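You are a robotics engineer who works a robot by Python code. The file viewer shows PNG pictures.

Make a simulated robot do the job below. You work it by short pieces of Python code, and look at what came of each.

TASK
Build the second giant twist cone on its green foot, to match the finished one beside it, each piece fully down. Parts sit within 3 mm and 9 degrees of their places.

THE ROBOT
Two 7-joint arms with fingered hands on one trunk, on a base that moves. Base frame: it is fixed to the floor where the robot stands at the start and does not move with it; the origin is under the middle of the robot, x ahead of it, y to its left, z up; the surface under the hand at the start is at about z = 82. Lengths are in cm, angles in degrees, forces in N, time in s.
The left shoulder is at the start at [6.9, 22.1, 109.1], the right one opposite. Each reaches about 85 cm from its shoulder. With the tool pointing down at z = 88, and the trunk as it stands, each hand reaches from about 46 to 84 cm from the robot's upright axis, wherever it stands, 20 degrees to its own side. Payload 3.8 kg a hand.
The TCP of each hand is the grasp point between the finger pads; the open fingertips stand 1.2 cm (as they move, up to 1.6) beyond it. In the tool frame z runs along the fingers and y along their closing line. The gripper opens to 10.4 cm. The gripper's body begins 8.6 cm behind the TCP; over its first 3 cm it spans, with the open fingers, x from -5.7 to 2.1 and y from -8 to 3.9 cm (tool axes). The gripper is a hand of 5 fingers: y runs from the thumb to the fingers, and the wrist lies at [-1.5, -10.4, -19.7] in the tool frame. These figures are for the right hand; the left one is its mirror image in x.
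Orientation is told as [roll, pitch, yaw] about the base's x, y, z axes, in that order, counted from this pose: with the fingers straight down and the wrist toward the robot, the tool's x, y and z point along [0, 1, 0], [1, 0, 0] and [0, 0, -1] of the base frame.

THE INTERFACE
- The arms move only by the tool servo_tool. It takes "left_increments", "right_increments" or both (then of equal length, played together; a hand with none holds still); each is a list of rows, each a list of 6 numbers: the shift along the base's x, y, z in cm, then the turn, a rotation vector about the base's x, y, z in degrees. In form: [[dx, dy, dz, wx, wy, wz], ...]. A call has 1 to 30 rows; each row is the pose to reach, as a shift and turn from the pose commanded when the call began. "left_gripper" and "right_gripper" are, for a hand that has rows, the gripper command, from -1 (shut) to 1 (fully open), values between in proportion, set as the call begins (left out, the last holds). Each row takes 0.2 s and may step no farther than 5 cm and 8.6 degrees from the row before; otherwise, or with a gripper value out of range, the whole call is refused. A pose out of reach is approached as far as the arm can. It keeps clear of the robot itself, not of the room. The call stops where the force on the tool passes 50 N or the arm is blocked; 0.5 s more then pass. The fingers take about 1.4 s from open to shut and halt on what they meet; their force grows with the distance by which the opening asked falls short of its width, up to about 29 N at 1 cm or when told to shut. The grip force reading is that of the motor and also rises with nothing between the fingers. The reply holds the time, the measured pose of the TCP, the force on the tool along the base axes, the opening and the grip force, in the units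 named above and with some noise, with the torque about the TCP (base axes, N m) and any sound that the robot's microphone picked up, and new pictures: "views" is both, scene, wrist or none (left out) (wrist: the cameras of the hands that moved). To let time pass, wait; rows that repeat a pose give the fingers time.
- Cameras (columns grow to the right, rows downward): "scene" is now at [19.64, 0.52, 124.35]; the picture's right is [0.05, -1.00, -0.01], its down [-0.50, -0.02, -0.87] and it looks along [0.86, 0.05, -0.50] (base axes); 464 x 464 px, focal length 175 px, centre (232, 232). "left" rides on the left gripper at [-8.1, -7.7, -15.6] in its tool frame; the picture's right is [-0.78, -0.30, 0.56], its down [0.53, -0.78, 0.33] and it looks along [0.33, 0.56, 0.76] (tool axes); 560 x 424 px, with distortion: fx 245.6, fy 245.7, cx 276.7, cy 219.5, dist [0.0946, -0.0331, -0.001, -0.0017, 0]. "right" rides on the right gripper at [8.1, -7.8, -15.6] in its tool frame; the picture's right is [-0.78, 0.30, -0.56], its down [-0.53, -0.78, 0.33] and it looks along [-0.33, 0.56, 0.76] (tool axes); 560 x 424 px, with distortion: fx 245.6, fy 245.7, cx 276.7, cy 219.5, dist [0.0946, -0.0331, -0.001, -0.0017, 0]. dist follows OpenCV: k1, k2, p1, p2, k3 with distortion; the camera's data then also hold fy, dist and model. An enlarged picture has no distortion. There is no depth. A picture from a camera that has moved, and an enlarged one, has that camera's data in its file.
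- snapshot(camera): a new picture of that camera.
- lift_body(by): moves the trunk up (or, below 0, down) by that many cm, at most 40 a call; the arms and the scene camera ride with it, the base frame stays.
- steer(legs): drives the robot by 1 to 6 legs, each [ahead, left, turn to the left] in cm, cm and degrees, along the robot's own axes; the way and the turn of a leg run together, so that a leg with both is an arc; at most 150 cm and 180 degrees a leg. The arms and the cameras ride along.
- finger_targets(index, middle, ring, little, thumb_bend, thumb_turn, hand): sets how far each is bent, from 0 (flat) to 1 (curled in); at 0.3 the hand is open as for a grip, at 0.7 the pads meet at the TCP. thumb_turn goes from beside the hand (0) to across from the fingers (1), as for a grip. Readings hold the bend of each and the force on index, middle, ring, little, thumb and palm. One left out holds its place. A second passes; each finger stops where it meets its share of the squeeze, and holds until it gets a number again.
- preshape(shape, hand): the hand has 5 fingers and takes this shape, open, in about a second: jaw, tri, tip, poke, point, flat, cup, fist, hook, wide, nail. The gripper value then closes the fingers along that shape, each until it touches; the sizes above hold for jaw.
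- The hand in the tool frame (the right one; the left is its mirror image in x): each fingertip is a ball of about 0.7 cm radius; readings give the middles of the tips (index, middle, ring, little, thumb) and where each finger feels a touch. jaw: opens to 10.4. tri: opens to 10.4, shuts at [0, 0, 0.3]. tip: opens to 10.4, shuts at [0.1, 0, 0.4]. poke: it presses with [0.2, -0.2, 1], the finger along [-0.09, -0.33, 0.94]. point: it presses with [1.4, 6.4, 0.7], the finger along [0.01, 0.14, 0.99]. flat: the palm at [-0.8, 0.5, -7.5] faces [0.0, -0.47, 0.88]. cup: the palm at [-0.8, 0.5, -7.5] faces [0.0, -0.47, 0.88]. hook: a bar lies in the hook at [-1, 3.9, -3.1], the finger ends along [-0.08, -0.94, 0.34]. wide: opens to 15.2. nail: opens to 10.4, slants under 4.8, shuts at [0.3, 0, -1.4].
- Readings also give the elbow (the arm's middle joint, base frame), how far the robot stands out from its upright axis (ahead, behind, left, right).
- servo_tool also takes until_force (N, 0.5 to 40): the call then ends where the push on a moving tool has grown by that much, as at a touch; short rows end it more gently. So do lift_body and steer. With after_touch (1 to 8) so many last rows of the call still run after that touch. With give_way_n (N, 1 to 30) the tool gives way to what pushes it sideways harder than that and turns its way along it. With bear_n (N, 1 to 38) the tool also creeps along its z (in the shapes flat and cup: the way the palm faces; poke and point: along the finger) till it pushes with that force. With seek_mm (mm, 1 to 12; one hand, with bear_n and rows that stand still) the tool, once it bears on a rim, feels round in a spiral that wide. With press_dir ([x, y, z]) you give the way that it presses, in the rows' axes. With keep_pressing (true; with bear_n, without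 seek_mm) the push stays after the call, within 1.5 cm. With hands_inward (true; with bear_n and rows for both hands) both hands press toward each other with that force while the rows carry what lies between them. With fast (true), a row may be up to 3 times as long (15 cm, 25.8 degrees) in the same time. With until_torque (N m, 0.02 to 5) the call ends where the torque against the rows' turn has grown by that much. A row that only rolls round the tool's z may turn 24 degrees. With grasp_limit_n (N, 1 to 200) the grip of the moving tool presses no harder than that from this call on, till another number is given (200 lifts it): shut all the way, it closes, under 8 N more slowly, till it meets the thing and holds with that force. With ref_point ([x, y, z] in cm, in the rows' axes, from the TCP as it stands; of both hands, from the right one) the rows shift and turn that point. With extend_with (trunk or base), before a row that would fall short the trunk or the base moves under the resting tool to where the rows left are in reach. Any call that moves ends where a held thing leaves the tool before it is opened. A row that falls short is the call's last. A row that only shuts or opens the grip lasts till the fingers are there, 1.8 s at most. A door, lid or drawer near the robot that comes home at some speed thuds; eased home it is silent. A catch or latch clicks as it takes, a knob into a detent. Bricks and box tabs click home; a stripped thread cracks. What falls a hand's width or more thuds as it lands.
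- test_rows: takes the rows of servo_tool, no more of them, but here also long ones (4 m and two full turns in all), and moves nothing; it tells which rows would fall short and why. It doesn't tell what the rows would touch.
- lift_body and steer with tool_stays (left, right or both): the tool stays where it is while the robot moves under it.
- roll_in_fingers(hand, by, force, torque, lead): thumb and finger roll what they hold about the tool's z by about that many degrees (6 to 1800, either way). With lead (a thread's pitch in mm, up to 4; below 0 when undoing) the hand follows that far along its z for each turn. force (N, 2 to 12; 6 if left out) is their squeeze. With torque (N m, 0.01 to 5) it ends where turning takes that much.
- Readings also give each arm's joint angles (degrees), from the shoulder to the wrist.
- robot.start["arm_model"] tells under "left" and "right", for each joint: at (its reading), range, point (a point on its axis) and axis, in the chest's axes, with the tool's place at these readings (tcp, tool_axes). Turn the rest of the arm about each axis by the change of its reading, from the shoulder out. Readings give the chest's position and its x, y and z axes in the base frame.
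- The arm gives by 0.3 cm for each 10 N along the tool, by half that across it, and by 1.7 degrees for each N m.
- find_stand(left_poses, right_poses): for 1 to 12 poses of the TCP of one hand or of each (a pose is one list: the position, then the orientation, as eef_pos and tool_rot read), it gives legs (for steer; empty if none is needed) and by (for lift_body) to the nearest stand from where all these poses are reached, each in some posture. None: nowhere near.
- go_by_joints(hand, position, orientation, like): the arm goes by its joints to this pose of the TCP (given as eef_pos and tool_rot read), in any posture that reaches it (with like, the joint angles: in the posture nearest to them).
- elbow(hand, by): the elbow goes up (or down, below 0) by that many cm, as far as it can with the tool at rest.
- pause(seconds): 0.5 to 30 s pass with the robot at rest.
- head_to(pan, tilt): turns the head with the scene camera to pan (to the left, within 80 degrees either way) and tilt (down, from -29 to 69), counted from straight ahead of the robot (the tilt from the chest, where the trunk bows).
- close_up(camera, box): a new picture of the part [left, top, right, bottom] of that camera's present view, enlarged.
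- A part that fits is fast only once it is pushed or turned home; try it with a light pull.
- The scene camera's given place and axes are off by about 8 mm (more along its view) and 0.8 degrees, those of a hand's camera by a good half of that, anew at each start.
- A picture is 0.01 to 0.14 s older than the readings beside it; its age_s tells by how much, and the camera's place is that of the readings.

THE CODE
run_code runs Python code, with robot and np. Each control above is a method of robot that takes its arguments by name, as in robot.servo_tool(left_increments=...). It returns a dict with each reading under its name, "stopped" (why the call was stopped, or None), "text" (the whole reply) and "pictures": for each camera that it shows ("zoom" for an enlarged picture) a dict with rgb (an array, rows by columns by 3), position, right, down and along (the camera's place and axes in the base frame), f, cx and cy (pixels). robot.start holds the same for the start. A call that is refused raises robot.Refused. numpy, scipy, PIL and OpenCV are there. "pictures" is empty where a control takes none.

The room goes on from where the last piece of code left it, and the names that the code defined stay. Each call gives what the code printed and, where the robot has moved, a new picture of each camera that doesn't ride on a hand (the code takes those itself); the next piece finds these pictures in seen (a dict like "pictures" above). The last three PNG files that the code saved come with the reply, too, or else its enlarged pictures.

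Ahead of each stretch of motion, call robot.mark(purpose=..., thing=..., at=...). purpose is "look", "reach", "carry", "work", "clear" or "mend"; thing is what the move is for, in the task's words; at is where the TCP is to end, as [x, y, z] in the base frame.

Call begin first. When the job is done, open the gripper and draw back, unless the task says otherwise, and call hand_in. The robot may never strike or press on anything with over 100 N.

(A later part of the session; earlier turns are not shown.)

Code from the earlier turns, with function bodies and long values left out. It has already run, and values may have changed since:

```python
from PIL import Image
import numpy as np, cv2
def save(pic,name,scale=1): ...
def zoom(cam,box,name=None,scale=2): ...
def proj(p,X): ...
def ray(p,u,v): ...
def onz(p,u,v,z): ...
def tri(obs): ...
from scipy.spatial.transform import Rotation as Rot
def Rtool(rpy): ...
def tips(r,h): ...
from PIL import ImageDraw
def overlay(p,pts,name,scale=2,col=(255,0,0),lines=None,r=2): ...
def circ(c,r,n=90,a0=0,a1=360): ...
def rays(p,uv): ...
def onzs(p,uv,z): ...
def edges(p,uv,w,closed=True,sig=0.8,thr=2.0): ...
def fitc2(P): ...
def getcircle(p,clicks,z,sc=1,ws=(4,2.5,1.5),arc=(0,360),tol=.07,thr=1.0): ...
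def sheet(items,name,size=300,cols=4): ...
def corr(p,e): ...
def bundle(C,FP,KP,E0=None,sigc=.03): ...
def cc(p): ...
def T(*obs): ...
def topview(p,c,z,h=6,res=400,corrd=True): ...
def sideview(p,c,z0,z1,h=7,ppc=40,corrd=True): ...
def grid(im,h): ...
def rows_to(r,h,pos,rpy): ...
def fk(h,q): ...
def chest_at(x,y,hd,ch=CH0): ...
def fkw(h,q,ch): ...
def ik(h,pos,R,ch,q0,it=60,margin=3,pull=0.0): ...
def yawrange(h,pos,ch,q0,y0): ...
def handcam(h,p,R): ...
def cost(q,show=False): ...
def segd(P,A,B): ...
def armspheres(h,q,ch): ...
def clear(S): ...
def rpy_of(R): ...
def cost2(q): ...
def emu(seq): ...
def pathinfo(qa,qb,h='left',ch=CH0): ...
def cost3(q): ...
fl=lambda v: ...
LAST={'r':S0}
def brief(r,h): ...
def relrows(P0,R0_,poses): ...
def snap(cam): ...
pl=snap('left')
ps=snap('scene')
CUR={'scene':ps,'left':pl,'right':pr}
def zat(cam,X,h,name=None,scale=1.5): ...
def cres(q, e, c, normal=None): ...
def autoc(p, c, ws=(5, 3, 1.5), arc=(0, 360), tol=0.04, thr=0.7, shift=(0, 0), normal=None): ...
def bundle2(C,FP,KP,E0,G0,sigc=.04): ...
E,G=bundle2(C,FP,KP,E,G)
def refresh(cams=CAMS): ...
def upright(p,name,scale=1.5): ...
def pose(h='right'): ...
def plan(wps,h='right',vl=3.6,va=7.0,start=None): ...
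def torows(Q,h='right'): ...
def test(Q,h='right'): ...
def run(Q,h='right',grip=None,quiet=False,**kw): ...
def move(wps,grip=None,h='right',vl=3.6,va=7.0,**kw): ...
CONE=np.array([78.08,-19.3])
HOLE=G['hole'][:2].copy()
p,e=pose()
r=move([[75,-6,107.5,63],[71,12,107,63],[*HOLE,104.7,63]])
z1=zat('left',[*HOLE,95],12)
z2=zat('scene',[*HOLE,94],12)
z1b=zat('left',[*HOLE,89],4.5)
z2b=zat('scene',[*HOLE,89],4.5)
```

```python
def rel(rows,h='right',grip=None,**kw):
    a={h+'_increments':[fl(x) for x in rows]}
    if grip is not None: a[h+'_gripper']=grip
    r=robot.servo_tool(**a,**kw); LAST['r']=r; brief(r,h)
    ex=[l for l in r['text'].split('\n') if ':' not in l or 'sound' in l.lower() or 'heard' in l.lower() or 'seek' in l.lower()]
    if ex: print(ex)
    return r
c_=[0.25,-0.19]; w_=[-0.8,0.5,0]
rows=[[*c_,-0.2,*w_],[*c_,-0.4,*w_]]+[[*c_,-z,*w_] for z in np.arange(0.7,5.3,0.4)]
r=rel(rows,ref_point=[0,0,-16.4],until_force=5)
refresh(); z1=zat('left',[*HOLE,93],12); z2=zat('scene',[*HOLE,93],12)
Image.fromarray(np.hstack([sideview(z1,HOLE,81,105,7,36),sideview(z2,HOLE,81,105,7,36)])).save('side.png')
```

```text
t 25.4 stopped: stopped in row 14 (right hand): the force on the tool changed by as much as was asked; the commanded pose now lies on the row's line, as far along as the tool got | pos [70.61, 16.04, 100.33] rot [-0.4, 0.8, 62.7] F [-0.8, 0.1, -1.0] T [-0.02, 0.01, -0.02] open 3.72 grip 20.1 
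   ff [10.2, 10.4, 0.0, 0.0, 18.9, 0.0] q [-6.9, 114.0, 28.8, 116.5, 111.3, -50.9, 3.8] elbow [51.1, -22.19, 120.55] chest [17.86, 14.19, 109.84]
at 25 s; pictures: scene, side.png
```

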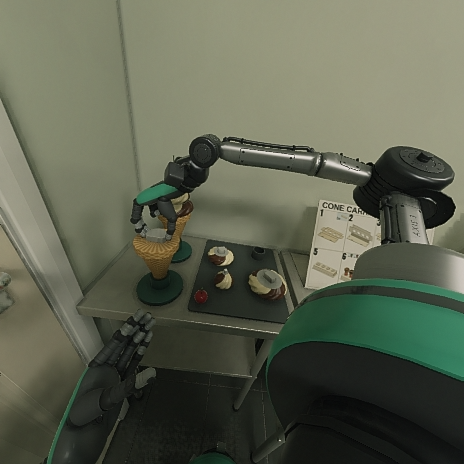

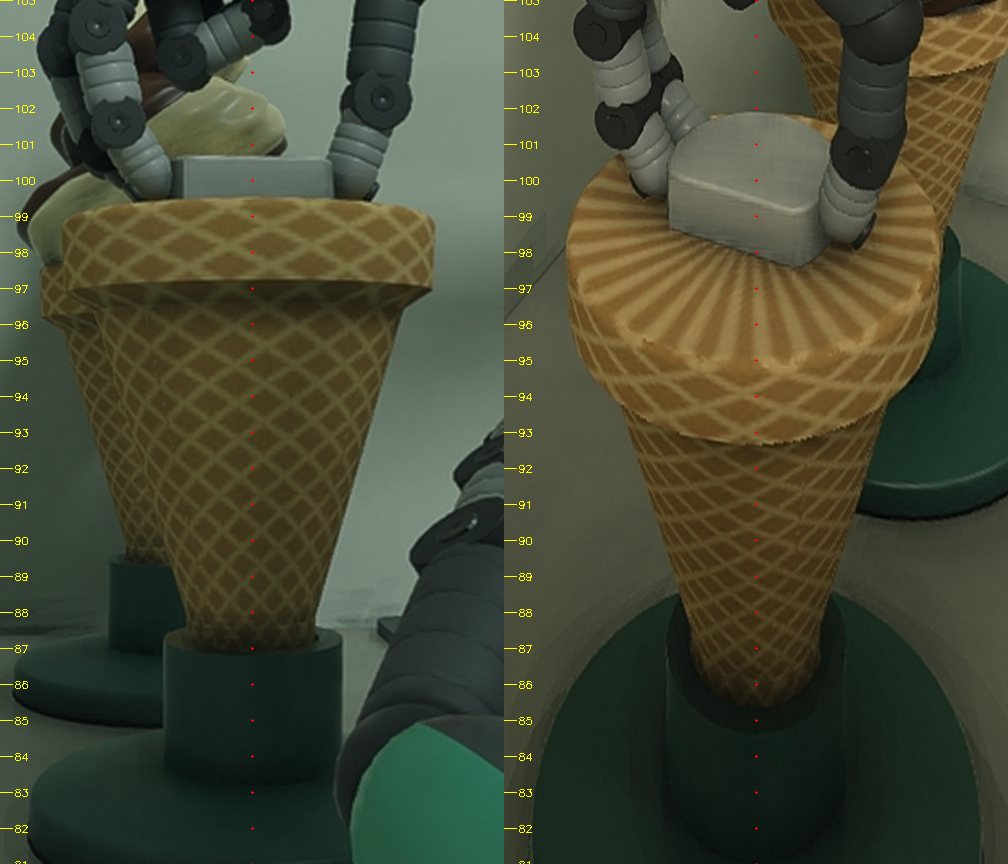

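```python
BIG=G['bdisc'][:2].copy()
p,e=pose()
wp=[[p[0],p[1],103.5,63],[67,2,103,40],[*BIG+[.3,1.5],95,14],[*BIG,91,12]]
Q=plan(wp); ok=test(np.vstack([Q,[[*BIG,87.95,0,0,12],[*BIG,100,0,0,12],[66,0,107,0,0,38],[*HOLE,107,0,0,63],[*HOLE,104,0,0,63]]]))
if ok:
    robot.mark(purpose='clear',thing='waffle cone',at=fl([p[0],p[1],103.5]))
    r=rel([[0]*6],grip=0.25)
    robot.mark(purpose='reach',thing='big swirl',at=[*fl(BIG),87.95])
    r=move(wp,grip=0.15); print(r['right_fingertips'])
    refresh(); z1=zat('left',[*HOLE,93],12); z2=zat('scene',[*HOLE,99],7); z3=zat('right',[*BIG,87],7,'r.png')
    zcl,zcs=z1,z2
    Image.fromarray(np.hstack([sideview(z1,HOLE,81,105,7,36)])).save('side.png')
    Image.fromarray(np.hstack([grid(topview(z2,HOLE,100.55,3),3),grid(topview(z3,BIG,88.25,3),3),grid(topview(z3,BIG,86.65,7),7)])).save('top.png')
```

```text
test: every row is in reach
t 27.7 stopped: None | pos [70.51, 16.16, 100.19] rot [-0.4, 0.7, 62.7] F [0.3, -0.1, 0.8] T [0.0, -0.02, 0.01] open 6.63 grip 0.1 
   ff [0.0, 0.0, 0.1, 0.1, 0.0, 0.0] q [-6.9, 114.0, 28.7, 116.5, 111.2, -50.8, 3.8] elbow [51.1, -22.19, 120.55] chest [17.86, 14.19, 109.84]
test: every row is in reach
t 30.9 stopped: None | pos [63.39, -15.41, 91.03] rot [0.1, 0.2, 12.0] F [-0.5, -0.5, -0.8] T [0.02, 0.03, -0.01] open 6.08 grip 0.0 
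   ff [0.0, 0.1, 0.0, 0.0, 0.0, 0.0] q [-25.4, 30.7, 73.6, 140.3, 64.5, -95.2, 5.6] elbow [29.16, -25.04, 89.74] chest [17.85, 14.18, 109.87]
[[0.98, 3.69, 0.39], [-0.9, 3.71, 0.44], [-2.52, -0.64, -5.6], [-3.63, -0.82, -6.23], [0.04, -3.84, 0.31]]
at 31 s; pictures: scene, r.png, side.png, top.png
```

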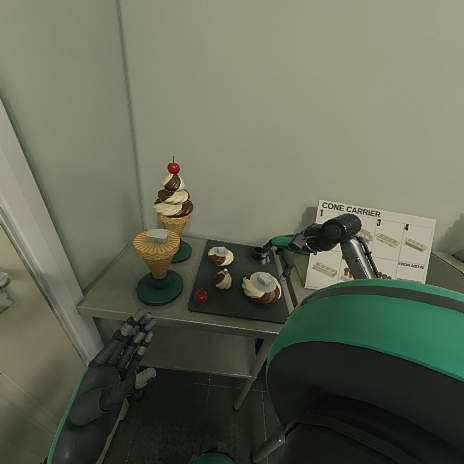

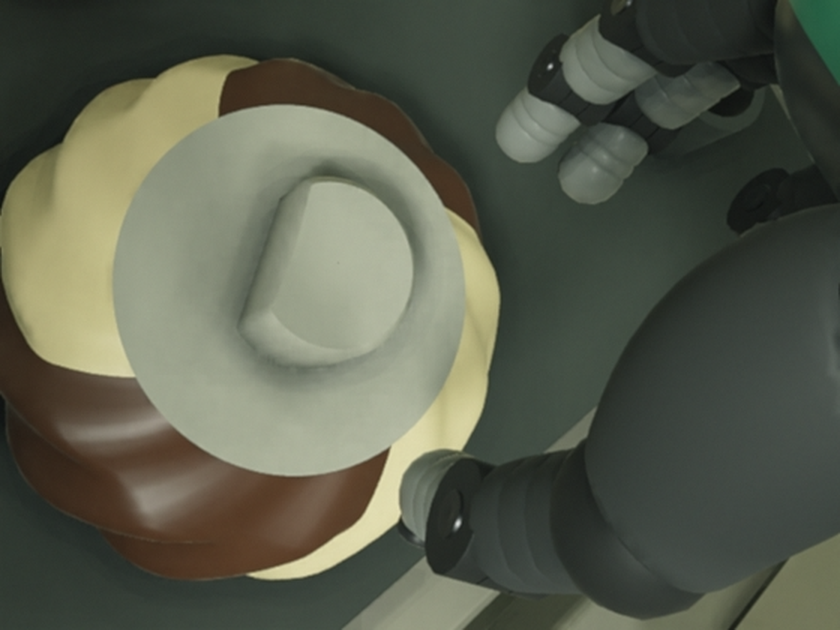

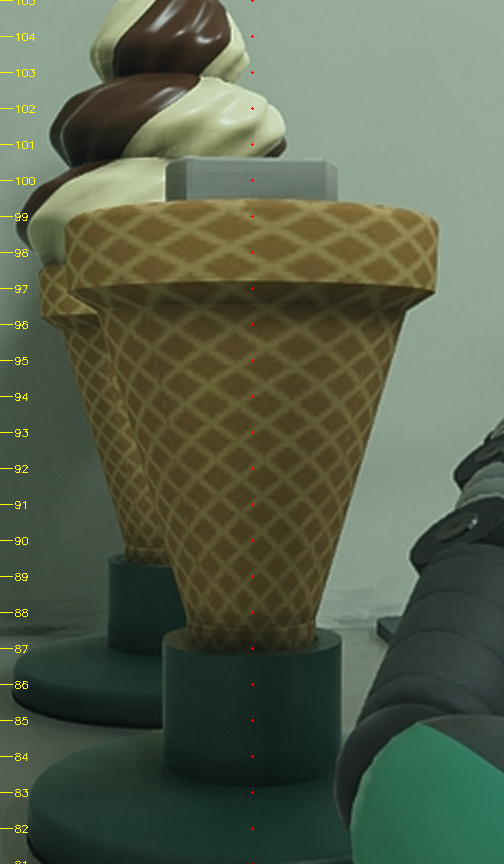

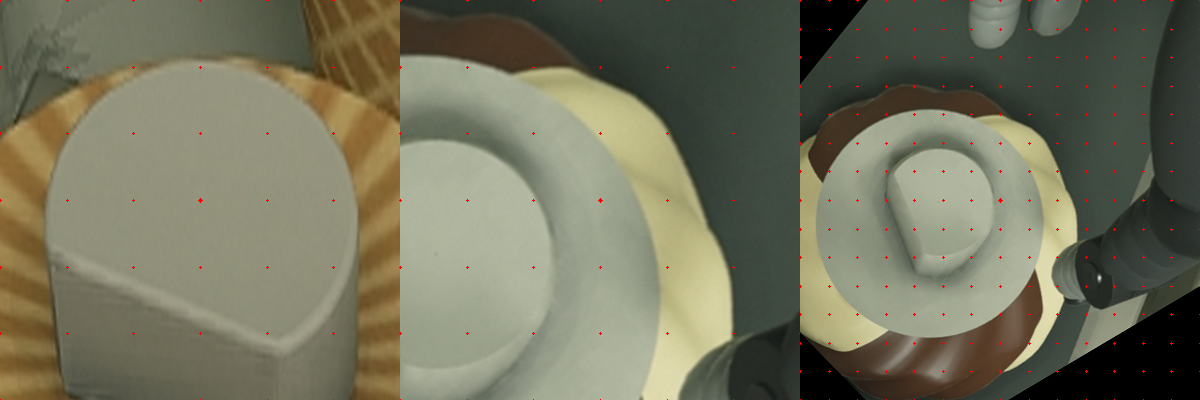

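```python
print(LAST['r']['text'])
save(CUR['scene'],'s.png',2); upright(CUR['left'],'l.png',1.7); save(CUR['right'],'r.png',1.5)
```

```text
time: 30.9
left_eef_pos: [49.29, 18.0, 94.46]
left_tool_rot: [-125.2, 16.6, 10.2]
left_wrist_force: [0.2, 0.4, -0.5]
left_wrist_torque: [0.03, -0.01, -0.01]
left_opening: 10.4
left_gripper_force: 0.0
left_shape: jaw
left_bend: [0.3, 0.3, 0.3, 0.3, 0.3, 0.97]
left_finger forces: [0.1, 0.0, 0.0, 0.0, 0.0, 0.0]
left_fingertips: [[-0.67, 5.85, 0.33], [1.14, 5.89, 0.37], [2.76, 6.03, -0.07], [4.37, 5.7, -1.98], [-0.05, -5.89, 0.22]]
left_joint angles: [-4.3, 18.4, -41.0, 126.5, 105.8, -17.5, 26.8]
left_elbow: [1.53, 38.9, 81.26]
right_eef_pos: [63.39, -15.41, 91.03]
right_tool_rot: [0.1, 0.2, 12.0]
right_wrist_force: [-0.5, -0.5, -0.8]
right_wrist_torque: [0.02, 0.03, -0.01]
right_opening: 6.08
right_gripper_force: 0.0
right_shape: tri
right_bend: [0.47, 0.47, 0.95, 0.97, 0.46, 1.0]
right_finger forces: [0.0, 0.1, 0.0, 0.0, 0.0, 0.0]
right_fingertips: [[0.98, 3.69, 0.39], [-0.9, 3.71, 0.44], [-2.52, -0.64, -5.6], [-3.63, -0.82, -6.23], [0.04, -3.84, 0.31]]
right_joint angles: [-25.4, 30.7, 73.6, 140.3, 64.5, -95.2, 5.6]
right_elbow: [29.16, -25.04, 89.74]
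right joints allow a turn about the tool's z of: [10.0, -130.0]
trunk travel left (down, up): [-17.5, 28.2]
robot x, y, heading: [15.46, 12.99, 29.9]
stands out: [39.4, 38.7, 36.5, 55.1]
chest position: [17.85, 14.18, 109.87]
chest axes: [[0.8487, 0.487, -0.2063], [-0.4977, 0.8674, 0.0001], [0.179, 0.1026, 0.9785]]
head pan, tilt: [-50.0, 24.0]
at 31 s; pictures: s.png, l.png, r.png
```

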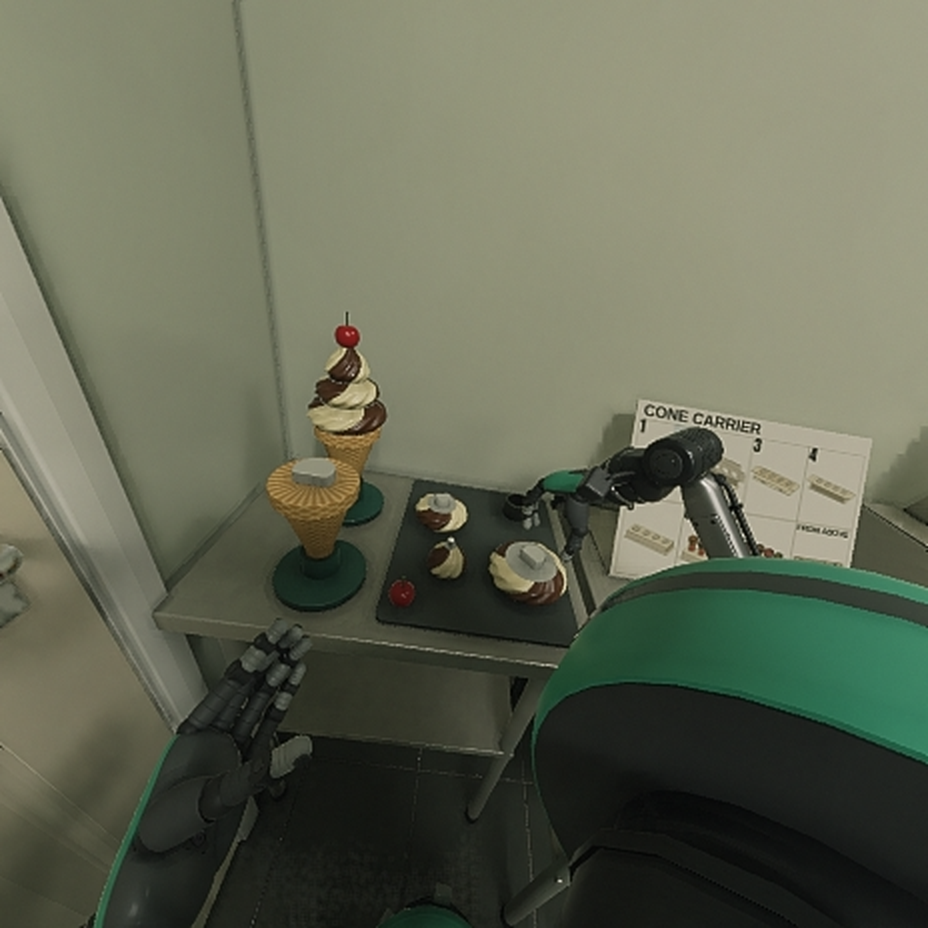

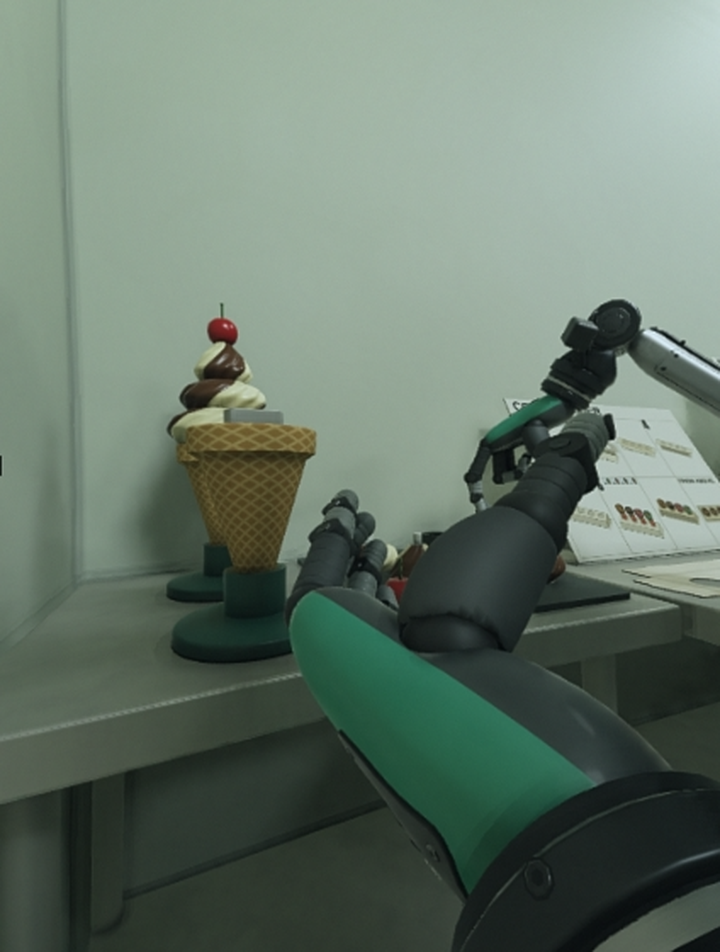

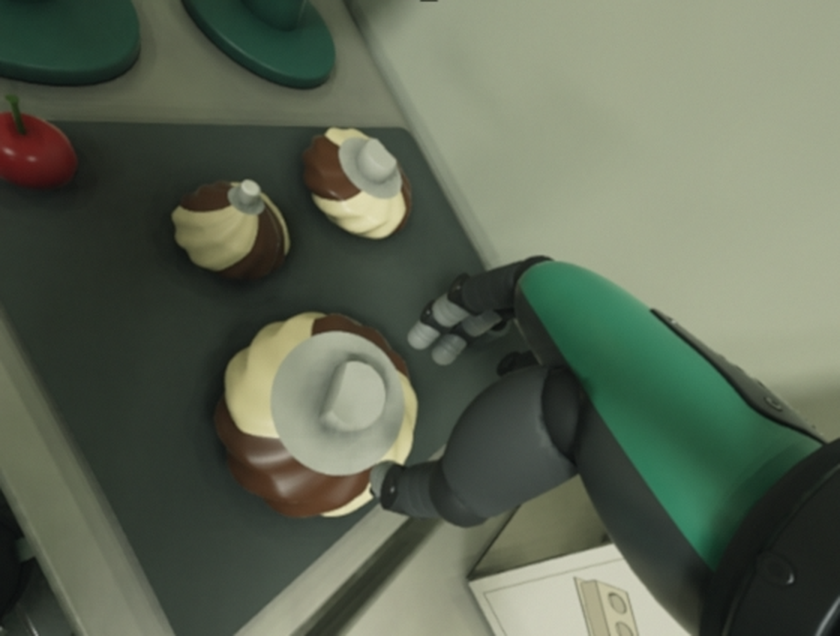

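```python
d=np.abs(CUR['left']['rgb'].astype(int)-pl['rgb'].astype(int)).max(2).astype('uint8')
d2=np.abs(CUR['scene']['rgb'].astype(int)-ps['rgb'].astype(int)).max(2).astype('uint8')
Image.fromarray(np.hstack([np.rot90(np.clip(d.astype(int)*4,0,255).astype('uint8'))[48:512],np.clip(d2.astype(int)*4,0,255).astype('uint8')])).resize((1332,696)).save('diff.png')
robot.mark(purpose='mend',thing='big swirl (it slid 2.5 cm; elbow up, off the side table)',at=[62.75,-12.8,87.95])
r=robot.elbow(hand='right',by=12); LAST['r']=r; brief(r,'right')
refresh(); B2=np.array([62.75,-12.82,86.65])
z3=zat('right',B2,7); z2=zat('scene',B2,7)
for z in (z3,z2):
    o=autoc(z,[*B2,G['bdisc'][3]],ws=(8,4,2)); print(o['c'],o['n'],o['rms'])
Image.fromarray(np.hstack([grid(topview(z3,B2,88.25,3),3),grid(topview(z2,B2,88.25,3),3),grid(topview(z3,B2,86.65,7),7)])).save('top.png')
```

```text
t 32.5 stopped: None | pos [63.34, -15.43, 90.99] rot [0.1, 0.2, 12.0] F [0.0, -0.5, 0.4] T [0.05, -0.01, 0.02] open 6.08 grip 0.1 
   ff [0.0, 0.0, 0.1, 0.1, 0.1, 0.0] q [-58.7, 36.0, 85.2, 140.2, 76.3, -70.7, 14.2] elbow [24.26, -30.25, 101.82] chest [17.74, 14.1, 110.03]
[ 62.6  -12.43  86.63] 90 0.006759324908367401
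[ 62.68 -12.42  86.62] 86 0.0069770927039744446
at 33 s; pictures: scene, diff.png, top.png
```

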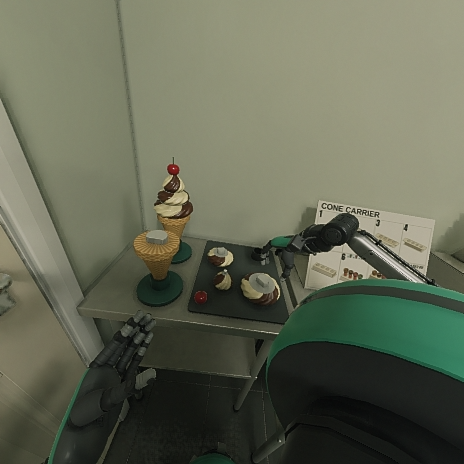

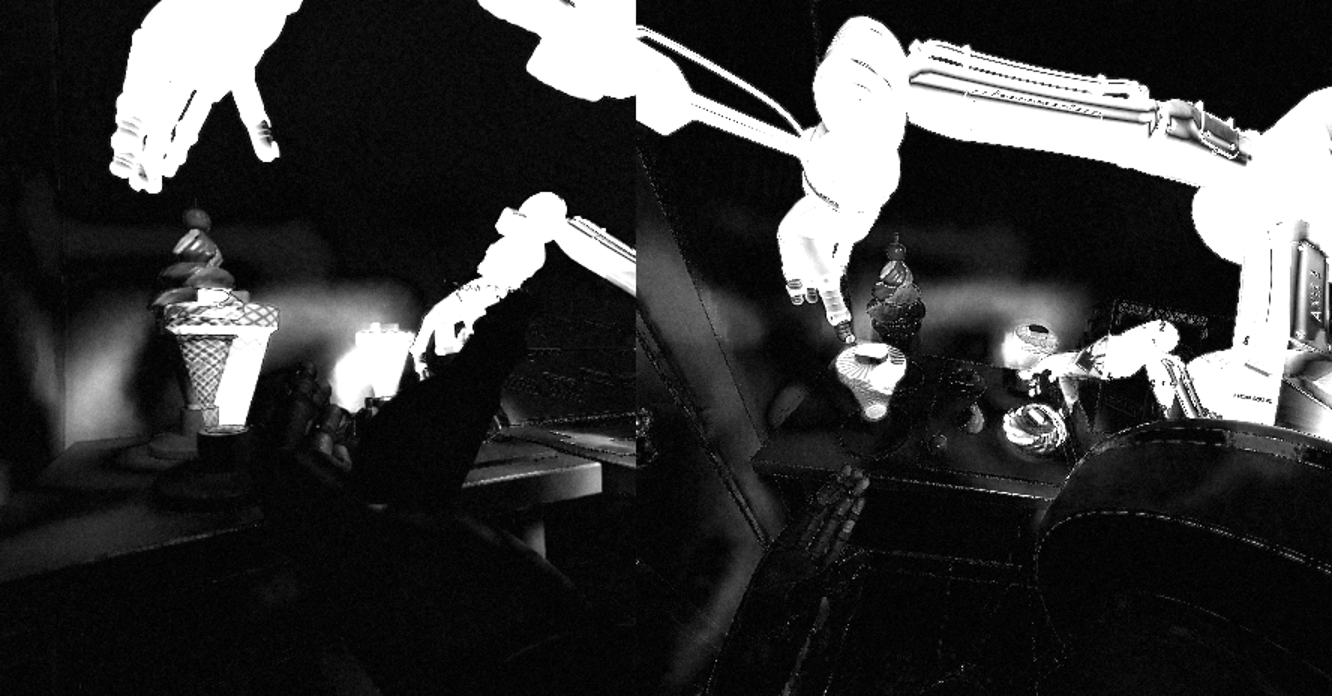

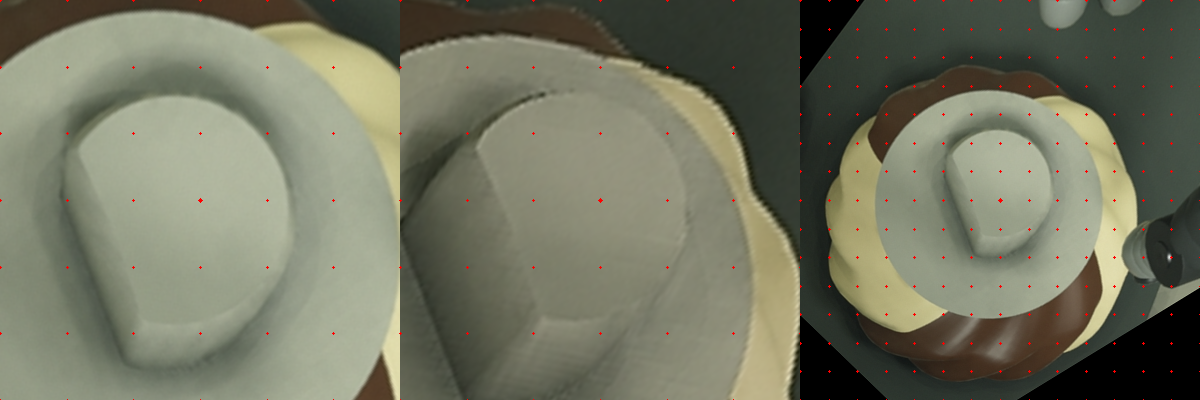

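```python
import os,glob
fs=sorted(glob.glob('*')+glob.glob('*/*'),key=os.path.getmtime); print(fs)
```

```text
['now.json', 'pics/011_zoom.png', 'pics/147_right.json', 'pics/001_scene.png', 'pics/122_zoom.png', 'pics/139_right.png', 'pics/130_zoom.png', 'pics/083_left.json', 'pics/021_zoom.png', 'pics/054_left.png', 'pics/093_right.json', 'pics/078_right.png', 'pics/053_scene.png', 'pics/066_zoom.json', 'pics/007_zoom.json', 'pics/080_zoom.png', 'pics/057_scene.png', 'pics/064_zoom.json', 'pics/012_zoom.json', 'pics/074_left.png', 'pics/104_zoom.png', 'pics/122_zoom.json', 'pics/046_scene.json', 'pics/121_zoom.json', 'pics/071_scene.png', 'pics/142_zoom.png', 'pics/109_scene.png', 'pics/004_zoom.png', 'pics/087_scene.json', 'pics/140_zoom.json', 'pics/148_zoom.png', 'pics/013_zoom.json', 'pics/033_zoom.png', 'pics/097_scene.json', 'pics/079_right.png', 'pics/000_scene.png', 'pics/071_scene.json', 'pics/119_right.png', 'pics/112_zoom.json', 'pics/129_right.png', 'pics/003_zoom.json', 'pics/017_zoom.json', 'pics/145_scene.json', 'pics/102_left.png', 'pics/005_zoom.png', 'pics/053_scene.json', 'pics/051_scene.json', 'pics/113_zoom.json', 'pics/148_zoom.json', 'pics/044_scene.json', 'pics/141_zoom.png', 'pics/052_scene.json', 'pics/039_scene.png', 'pics/000_left.json', 'pics/065_zoom.json', 'pics/103_right.png', 'pics/076_right.json', 'pics/072_left.png', 'pics/082_scene.png', 'pics/117_scene.png', 'pics/132_scene.json', 'pics/000_left.png', 'pics/074_left.json', 'pics/056_scene.png', 'pics/008_left.png', 'pics/130_zoom.json', 'pics/015_zoom.json', 'pics/091_scene.png', 'pics/083_left.png', 'pics/037_scene.png', 'pics/150_scene.json', 'pics/106_scene.json', 'pics/075_left.png', 'pics/002_zoom.json', 'pics/137_scene.json', 'pics/146_left.png', 'pics/085_zoom.json', 'pics/062_zoom.png',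 'pics/060_zoom.json', 'pics/018_zoom.png', 'pics/128_left.json', 'pics/000_scene.json', 'pics/138_left.json', 'pics/119_right.json', 'pics/101_scene.png', 'pics/067_zoom.png', 'pics/012_zoom.png', 'pics/111_right.png', 'pics/143_scene.png', 'pics/039_scene.json', 'pics/061_zoom.png', 'pics/011_zoom.json', 'pics/105_zoom.json', 'pics/150_scene.png', 'pics/084_right.png', 'pics/007_zoom.png', 'pics/048_scene.png', 'pics/062_zoom.json', 'pics/065_zoom.png', 'pics/138_left.png', 'pics/010_zoom.json', 'pics/096_zoom.png', 'pics/014_zoom.json', 'pics/110_left.png', 'pics/111_right.json', 'pics/145_scene.png', 'pics/034_zoom.json', 'pics/073_left.json', 'pics/125_scene.png', 'pics/141_zoom.json', 'pics/063_zoom.json', 'pics/008_left.json', 'pics/109_scene.json', 'pics/044_scene.png', 'pics/009_right.json', 'pics/064_zoom.png', 'pics/142_zoom.json', 'pics/072_left.json', 'pics/051_scene.png', 'pics/000_right.png', 'pics/033_zoom.json', 'pics/014_zoom.png', 'pics/060_zoom.png', 'pics/121_zoom.png', 'pics/073_left.png', 'pics/046_scene.png', 'pics/124_zoom.json', 'pics/078_right.json', 'pics/020_zoom.png', 'pics/016_zoom.json', 'pics/093_right.png', 'pics/058_zoom.json', 'pics/068_scene.png', 'pics/069_scene.json', 'pics/120_zoom.json', 'pics/110_left.json', 'pics/117_scene.json', 'pics/059_zoom.png', 'pics/097_scene.png', 'pics/140_zoom.png', 'pics/070_scene.json', 'pics/016_zoom.png', 'pics/103_right.json', 'pics/114_scene.json', 'pics/077_right.png', 'pics/063_zoom.png', 'pics/094_zoom.png', 'pics/128_left.png', 'pics/118_left.png', 'pics/070_scene.png', 'pics/084_right.json', 'pics/076_right.png', 'pics/105_zoom.png', 'pics/077_right.json', 'pics/104_zoom.json', 'pics/096_zoom.json', 'pics/120_zoom.png', 'pics/113_zoom.png', 'pics/009_right.png', 'pics/139_right.json', 'pics/080_zoom.json',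 'pics/095_zoom.json', 'pics/048_scene.json', 'pics/037_scene.json', 'pics/114_scene.png', 'pics/143_scene.json', 'pics/032_scene.png', 'pics/054_left.json', 'pics/059_zoom.json', 'pics/086_zoom.json', 'pics/018_zoom.json', 'pics/131_zoom.png', 'pics/127_scene.json', 'pics/101_scene.json', 'pics/020_zoom.json', 'pics/149_zoom.json', 'pics/095_zoom.png', 'pics/092_left.json', 'pics/092_left.png', 'pics/006_zoom.json', 'pics/075_left.json', 'pics/052_scene.png', 'pics/006_zoom.png', 'pics/106_scene.png', 'pics/127_scene.png', 'pics/055_right.png', 'pics/147_right.png', 'pics/112_zoom.png', 'pics/032_scene.json', 'pics/004_zoom.json', 'pics/021_zoom.json', 'pics/123_zoom.json', 'pics/055_right.json', 'pics/102_left.json', 'pics/137_scene.png', 'pics/067_zoom.json', 'pics/118_left.json', 'pics/058_zoom.png', 'pics/057_scene.json', 'pics/061_zoom.json', 'pics/019_zoom.json', 'pics/129_right.json', 'pics/010_zoom.png', 'pics/094_zoom.json', 'pics/132_scene.png', 'pics/013_zoom.png', 'pics/066_zoom.png', 'pics/056_scene.json', 'pics/003_zoom.png', 'pics/087_scene.png', 'pics/091_scene.json', 'pics/017_zoom.png', 'pics/068_scene.json', 'pics/034_zoom.png', 'pics/146_left.json', 'pics/002_zoom.png', 'pics/079_right.json', 'pics/125_scene.json', 'pics/085_zoom.png', 'pics/069_scene.png', 'pics/019_zoom.png', 'pics/005_zoom.json', 'pics/015_zoom.png', 'pics/124_zoom.png', 'pics/001_scene.json', 'pics/000_right.json', 'pics/086_zoom.png', 'pics/082_scene.json', 'pics/149_zoom.png', 'pics/131_zoom.json', 'pics/123_zoom.png', 'printed.txt', 'zc.png', 'zb.png', 'zm.png', 'zf.png', 'zl1.png', 'zl2.png', 'zr1.png', 'zr2.png', 'zl3.png', 'zs.png', 't1.png', 't2.png', 'a.png', 'b.png', 'sheet.png', 'zsc.png', 'zlc.png', 'h.png', 'w.png', 'side2.png', 'side.png', 's.png', 'l.png', 'r.png',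 'diff.png', 'top.png', 'pics']
at 33 s; pictures: none, as the robot has not moved
```

```python
ids=['057','087','097','106','114','125','132','143','150']
S=Image.new('RGB',(5*260,2*260))
for i,k in enumerate(ids):
    im=Image.open(f'pics/{k}_scene.png').crop((235,255,300,320)).resize((260,260),Image.BICUBIC); d=ImageDraw.Draw(im); d.text((4,4),k,fill=(255,255,0)); d.line([130,0,130,260],fill=(255,0,0)); S.paste(im,(i%5*260,i//5*260))
S.save('hist.png')
```

```text
at 33 s; pictures: hist.png
```

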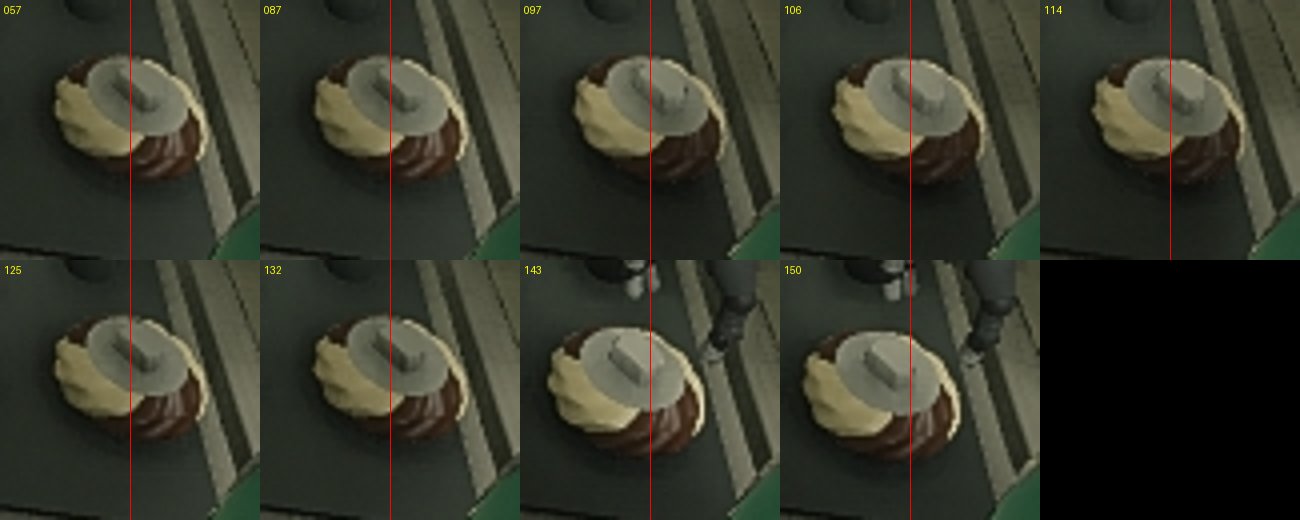

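```python
B=np.array([62.56,-12.25])
robot.mark(purpose='reach',thing='big swirl',at=[*fl(B),87.95])
r=move([[B[0]+.1,B[1]-.5,89.6,12],[*B,87.98,12]],vl=1.8)
refresh(); z3=zat('right',[*B,86.65],7,'r.png'); z2=zat('scene',[*B,86.65],7)
for z in (z3,z2):
    o=autoc(z,[*B,86.63,G['bdisc'][3]],ws=(12,5,2)); print(o['c'],o['n'],o['rms'])
Image.fromarray(np.hstack([grid(topview(z3,B,88.25,3),3),grid(topview(z2,B,88.25,3),3),grid(topview(z3,B,86.65,7),7)])).save('top.png')
```

```text
test: right hand would fall short: row 3, 4, 5 (row 3: joint 4 at its end (1 is at the shoulder); short by 0.8 cm and 0.0 degrees; the last pose is in reach with the trunk moved by 5.0 cm; with extend_with the robot looks for a place from which the rows are in reach)
Traceback (most recent call last):
  File "code41", line 3, in <module>
    r=move([[B[0]+.1,B[1]-.5,89.6,12],[*B,87.98,12]],vl=1.8)
  File "code30", line 32, in move
    if not test(Q,h): raise Exception('not in reach')
                      ^^^^^^^^^^^^^^^^^^^^^^^^^^^^^^^
Exception: not in reach
at 33 s; pictures: scene
```

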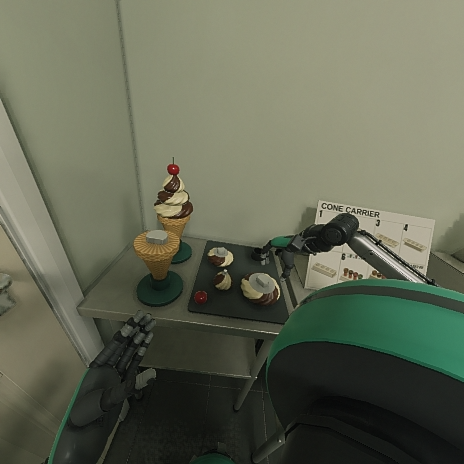

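```python
CH1=(np.array(LAST['r']['chest position']),np.array(LAST['r']['chest axes']).T)
SH=fkw('right',np.zeros(7),CH1)[2][1]
def wd(p,rpy): return np.linalg.norm(np.array(p)+Rtool(rpy)@[-1.5,-10.4,-19.7]-SH)
print(SH,wd(*pose()))
def rpy_local(yaw,pitch=0,roll=0):  # lean in the hand's own heading
    return rpy_of(Rot.from_euler('z',yaw,degrees=True).as_matrix()@Rtool([roll,pitch,0]))
for e in ([0,0,12],[0,0,18],[3,2,18],[5,2,18],[5,3,16],[0,0,109.5]):
    print(e,round(wd([*B,88],e),2),end=' '); test(plan([[B[0]+.1,B[1]-.5,90.3,*e],[*B,87.98,*e]],vl=1.8))
```

```text
[ 32.12  -3.14 109.24] 26.75150664362211
[0, 0, 12] 24.25 test: right hand would fall short: row 3, 4, 5 (row 3: joint 4 at its end (1 is at the shoulder); short by 0.9 cm and 0.0 degrees; the last pose is in reach with the trunk moved by 5.0 cm; with extend_with the robot looks for a place from which the rows are in reach)
[0, 0, 18] 25.16 test: every row is in reach
[3, 2, 18] 26.38 test: every row is in reach
[5, 2, 18] 26.92 test: every row is in reach
[5, 3, 16] 26.8 test: every row is in reach
[0, 0, 109.5] 39.87 test: every row is in reach
at 33 s; pictures: scene
```

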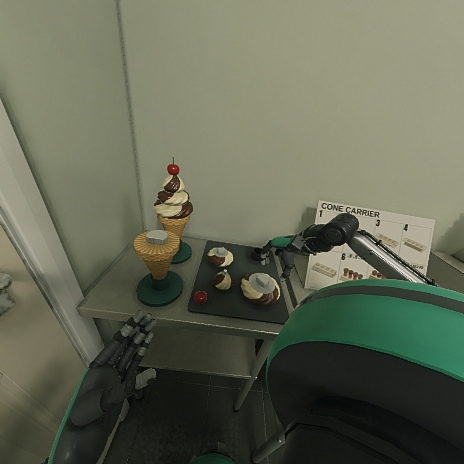

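```python
B=np.array([62.6,-12.35]); EB=[2,1,17]
robot.mark(purpose='reach',thing='big swirl',at=[*fl(B),87.98])
r=move([[B[0]+.1,B[1]-.5,89.9,*EB],[*B,88.0,*EB]],vl=1.8)
refresh(); z3=zat('right',[*B,86.65],7,'r.png'); z2=zat('scene',[*B,86.65],7)
for z in (z3,z2):
    o=autoc(z,[*B,86.63,G['bdisc'][3]],ws=(12,5,2)); print(o['c'],o['n'],o['rms'])
Image.fromarray(np.hstack([grid(topview(z3,B,88.25,3),3),grid(topview(z2,B,88.25,3),3),grid(topview(z3,B,86.65,7),7)])).save('top.png')
print(tips(r,'right'))
```

```text
test: every row is in reach
t 34.0 stopped: None | pos [62.73, -12.3, 88.03] rot [2.0, 0.9, 16.8] F [-0.3, -0.9, 0.7] T [0.02, -0.04, 0.01] open 6.08 grip 0.1 
   ff [0.1, 0.0, 0.1, 0.0, 0.0, 0.0] q [-47.3, 33.3, 74.3, 142.5, 71.5, -75.2, 10.1] elbow [24.5, -28.78, 96.7] chest [17.81, 14.11, 109.87]
[ 62.71 -12.52  86.65] 73 0.015974789057772557
[ 62.69 -12.42  86.61] 76 0.012440670432204122
[[ 65.97 -10.28  87.62]
 [ 66.53 -12.08  87.5 ]
 [ 62.98 -15.06  93.55]
 [ 63.15 -16.19  94.14]
 [ 59.04 -13.36  87.78]]
at 34 s; pictures: scene, r.png, top.png
```

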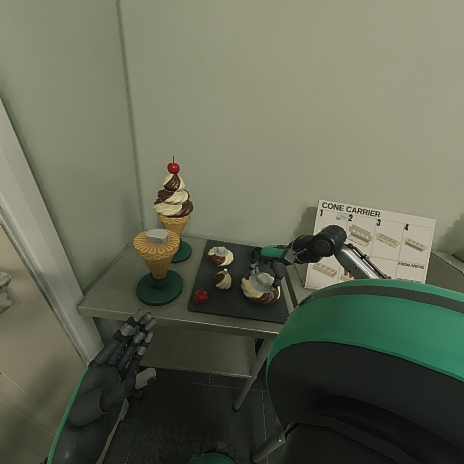

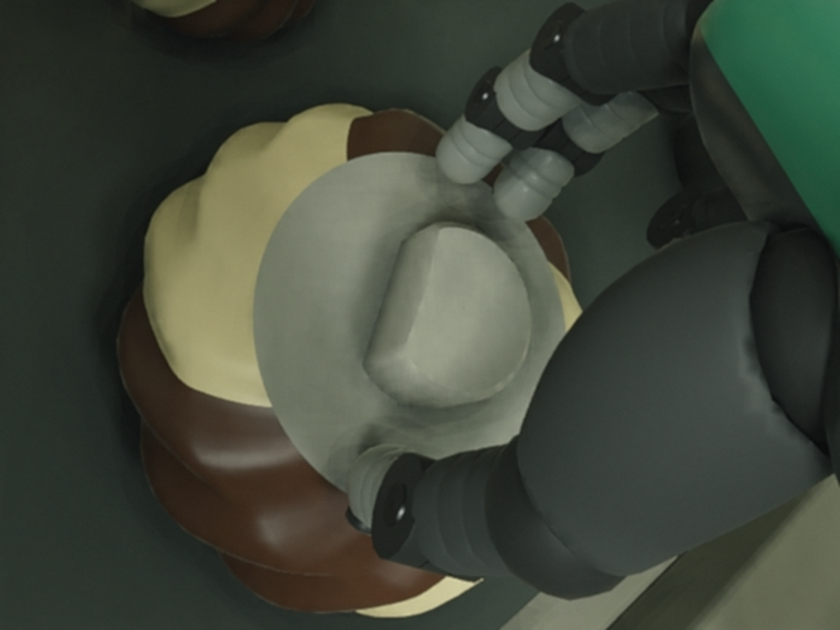

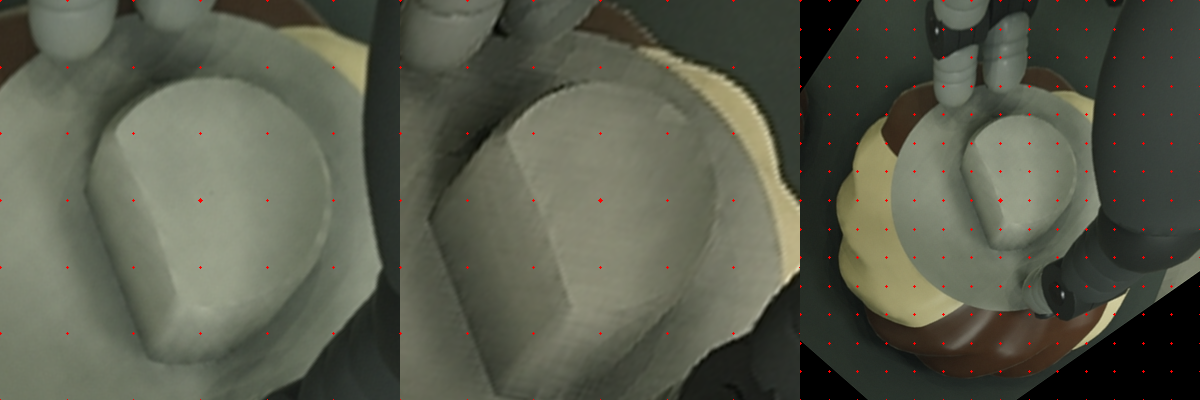

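```python
r=rel([[0.03,-0.28,-0.03,0,0,0]])
r=rel([[0]*6],grip=-1,grasp_limit_n=20); print(r['right_fingertips'],[l for l in r['text'].split('\n') if 'touch' in l])
refresh(); z3=zat('right',[*B,86.65],7,'r.png')
```

```text
t 34.4 stopped: None | pos [62.71, -12.56, 88.05] rot [1.9, 0.6, 16.8] F [-0.5, 0.4, -0.4] T [-0.01, -0.03, 0.01] open 6.08 grip 0.1 
   ff [0.0, 0.0, 0.0, 0.1, 0.0, 0.0] q [-47.4, 33.2, 74.4, 142.1, 71.6, -75.1, 9.7] elbow [24.56, -28.44, 96.71] chest [17.83, 14.12, 109.87]
t 36.3 stopped: None | pos [62.7, -12.56, 88.02] rot [1.9, 0.6, 16.8] F [-0.6, -0.7, -0.1] T [0.02, 0.01, 0.02] open 2.85 grip 15.3 
   ff [7.5, 7.1, 0.1, 0.1, 14.4, 0.1] q [-47.4, 33.2, 74.4, 142.1, 71.6, -75.1, 9.6] elbow [24.56, -28.44, 96.71] chest [17.84, 14.13, 109.87]
[[0.91, 2.09, 0.38], [-0.89, 1.88, 0.38], [-2.4, -0.69, -5.92], [-3.62, -0.78, -6.55], [0.05, -2.53, 0.34]] ['right_touch: [[0.74, 1.69, 0.34], [-0.49, 1.5, 0.4], -, -, [0.13, -1.97, 0.3]]']
at 36 s; pictures: scene, r.png
```

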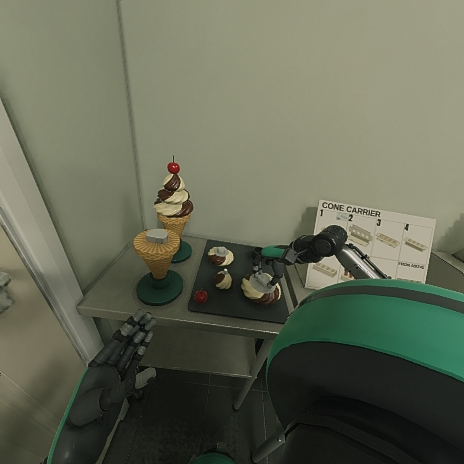

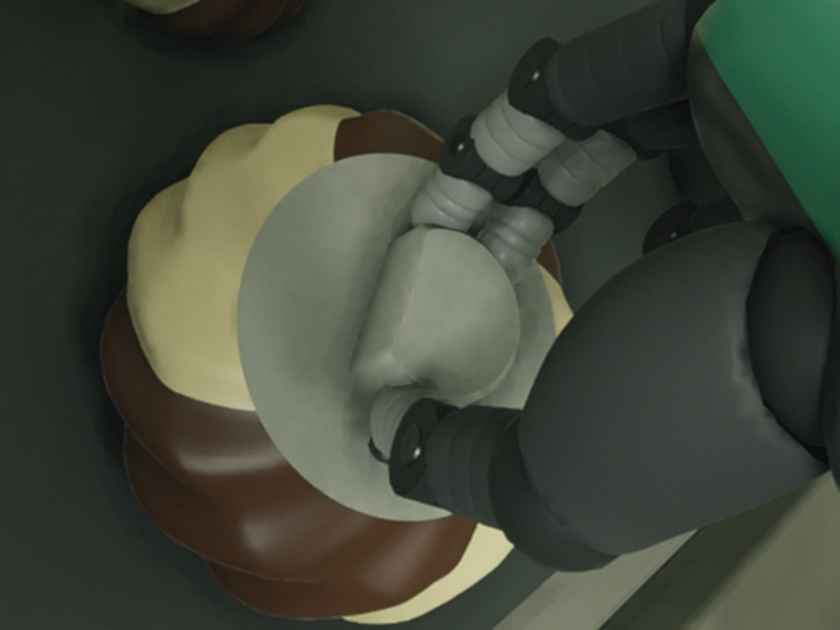

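```python
robot.mark(purpose='carry',thing='big swirl',at=[*fl(HOLE),104.3])
p,e=pose(); E1=[e[0],e[1],63.8]
r=move([[p[0]+.3,p[1]-.2,92,e[0],e[1],21],[65.5,-8,102,e[0],e[1],42],[68.5,4,108.5,e[0],e[1],58],[*HOLE,108.5,*E1]],vl=2.4,va=5)
print(r['right_fingertips'])
refresh(); z1=zat('left',[*HOLE,102],8); z2=zat('scene',[*HOLE,104],8,'w.png'); z3=zat('right',[*HOLE,107],7,'r.png')
Image.fromarray(sideview(z1,HOLE,96,110,7.5,60)).save('side.png')
```

```text
test: every row is in reach
t 40.8 stopped: None | pos [70.25, 16.15, 108.42] rot [2.2, 1.2, 63.8] F [0.4, 0.5, -1.9] T [0.0, -0.03, 0.03] open 2.55 grip 20.2 
   ff [11.0, 9.6, 0.0, 0.0, 19.9, 0.0] q [-45.6, 108.5, 85.1, 107.7, 107.0, -75.5, 6.0] elbow [54.78, -21.22, 115.46] chest [17.79, 14.22, 109.86]
[[0.91, 2.09, 0.38], [-0.89, 1.88, 0.38], [-2.46, -0.41, -6.66], [-3.7, -0.57, -7.1], [0.05, -2.41, 0.39]]
at 41 s; pictures: scene, w.png, r.png, side.png
```

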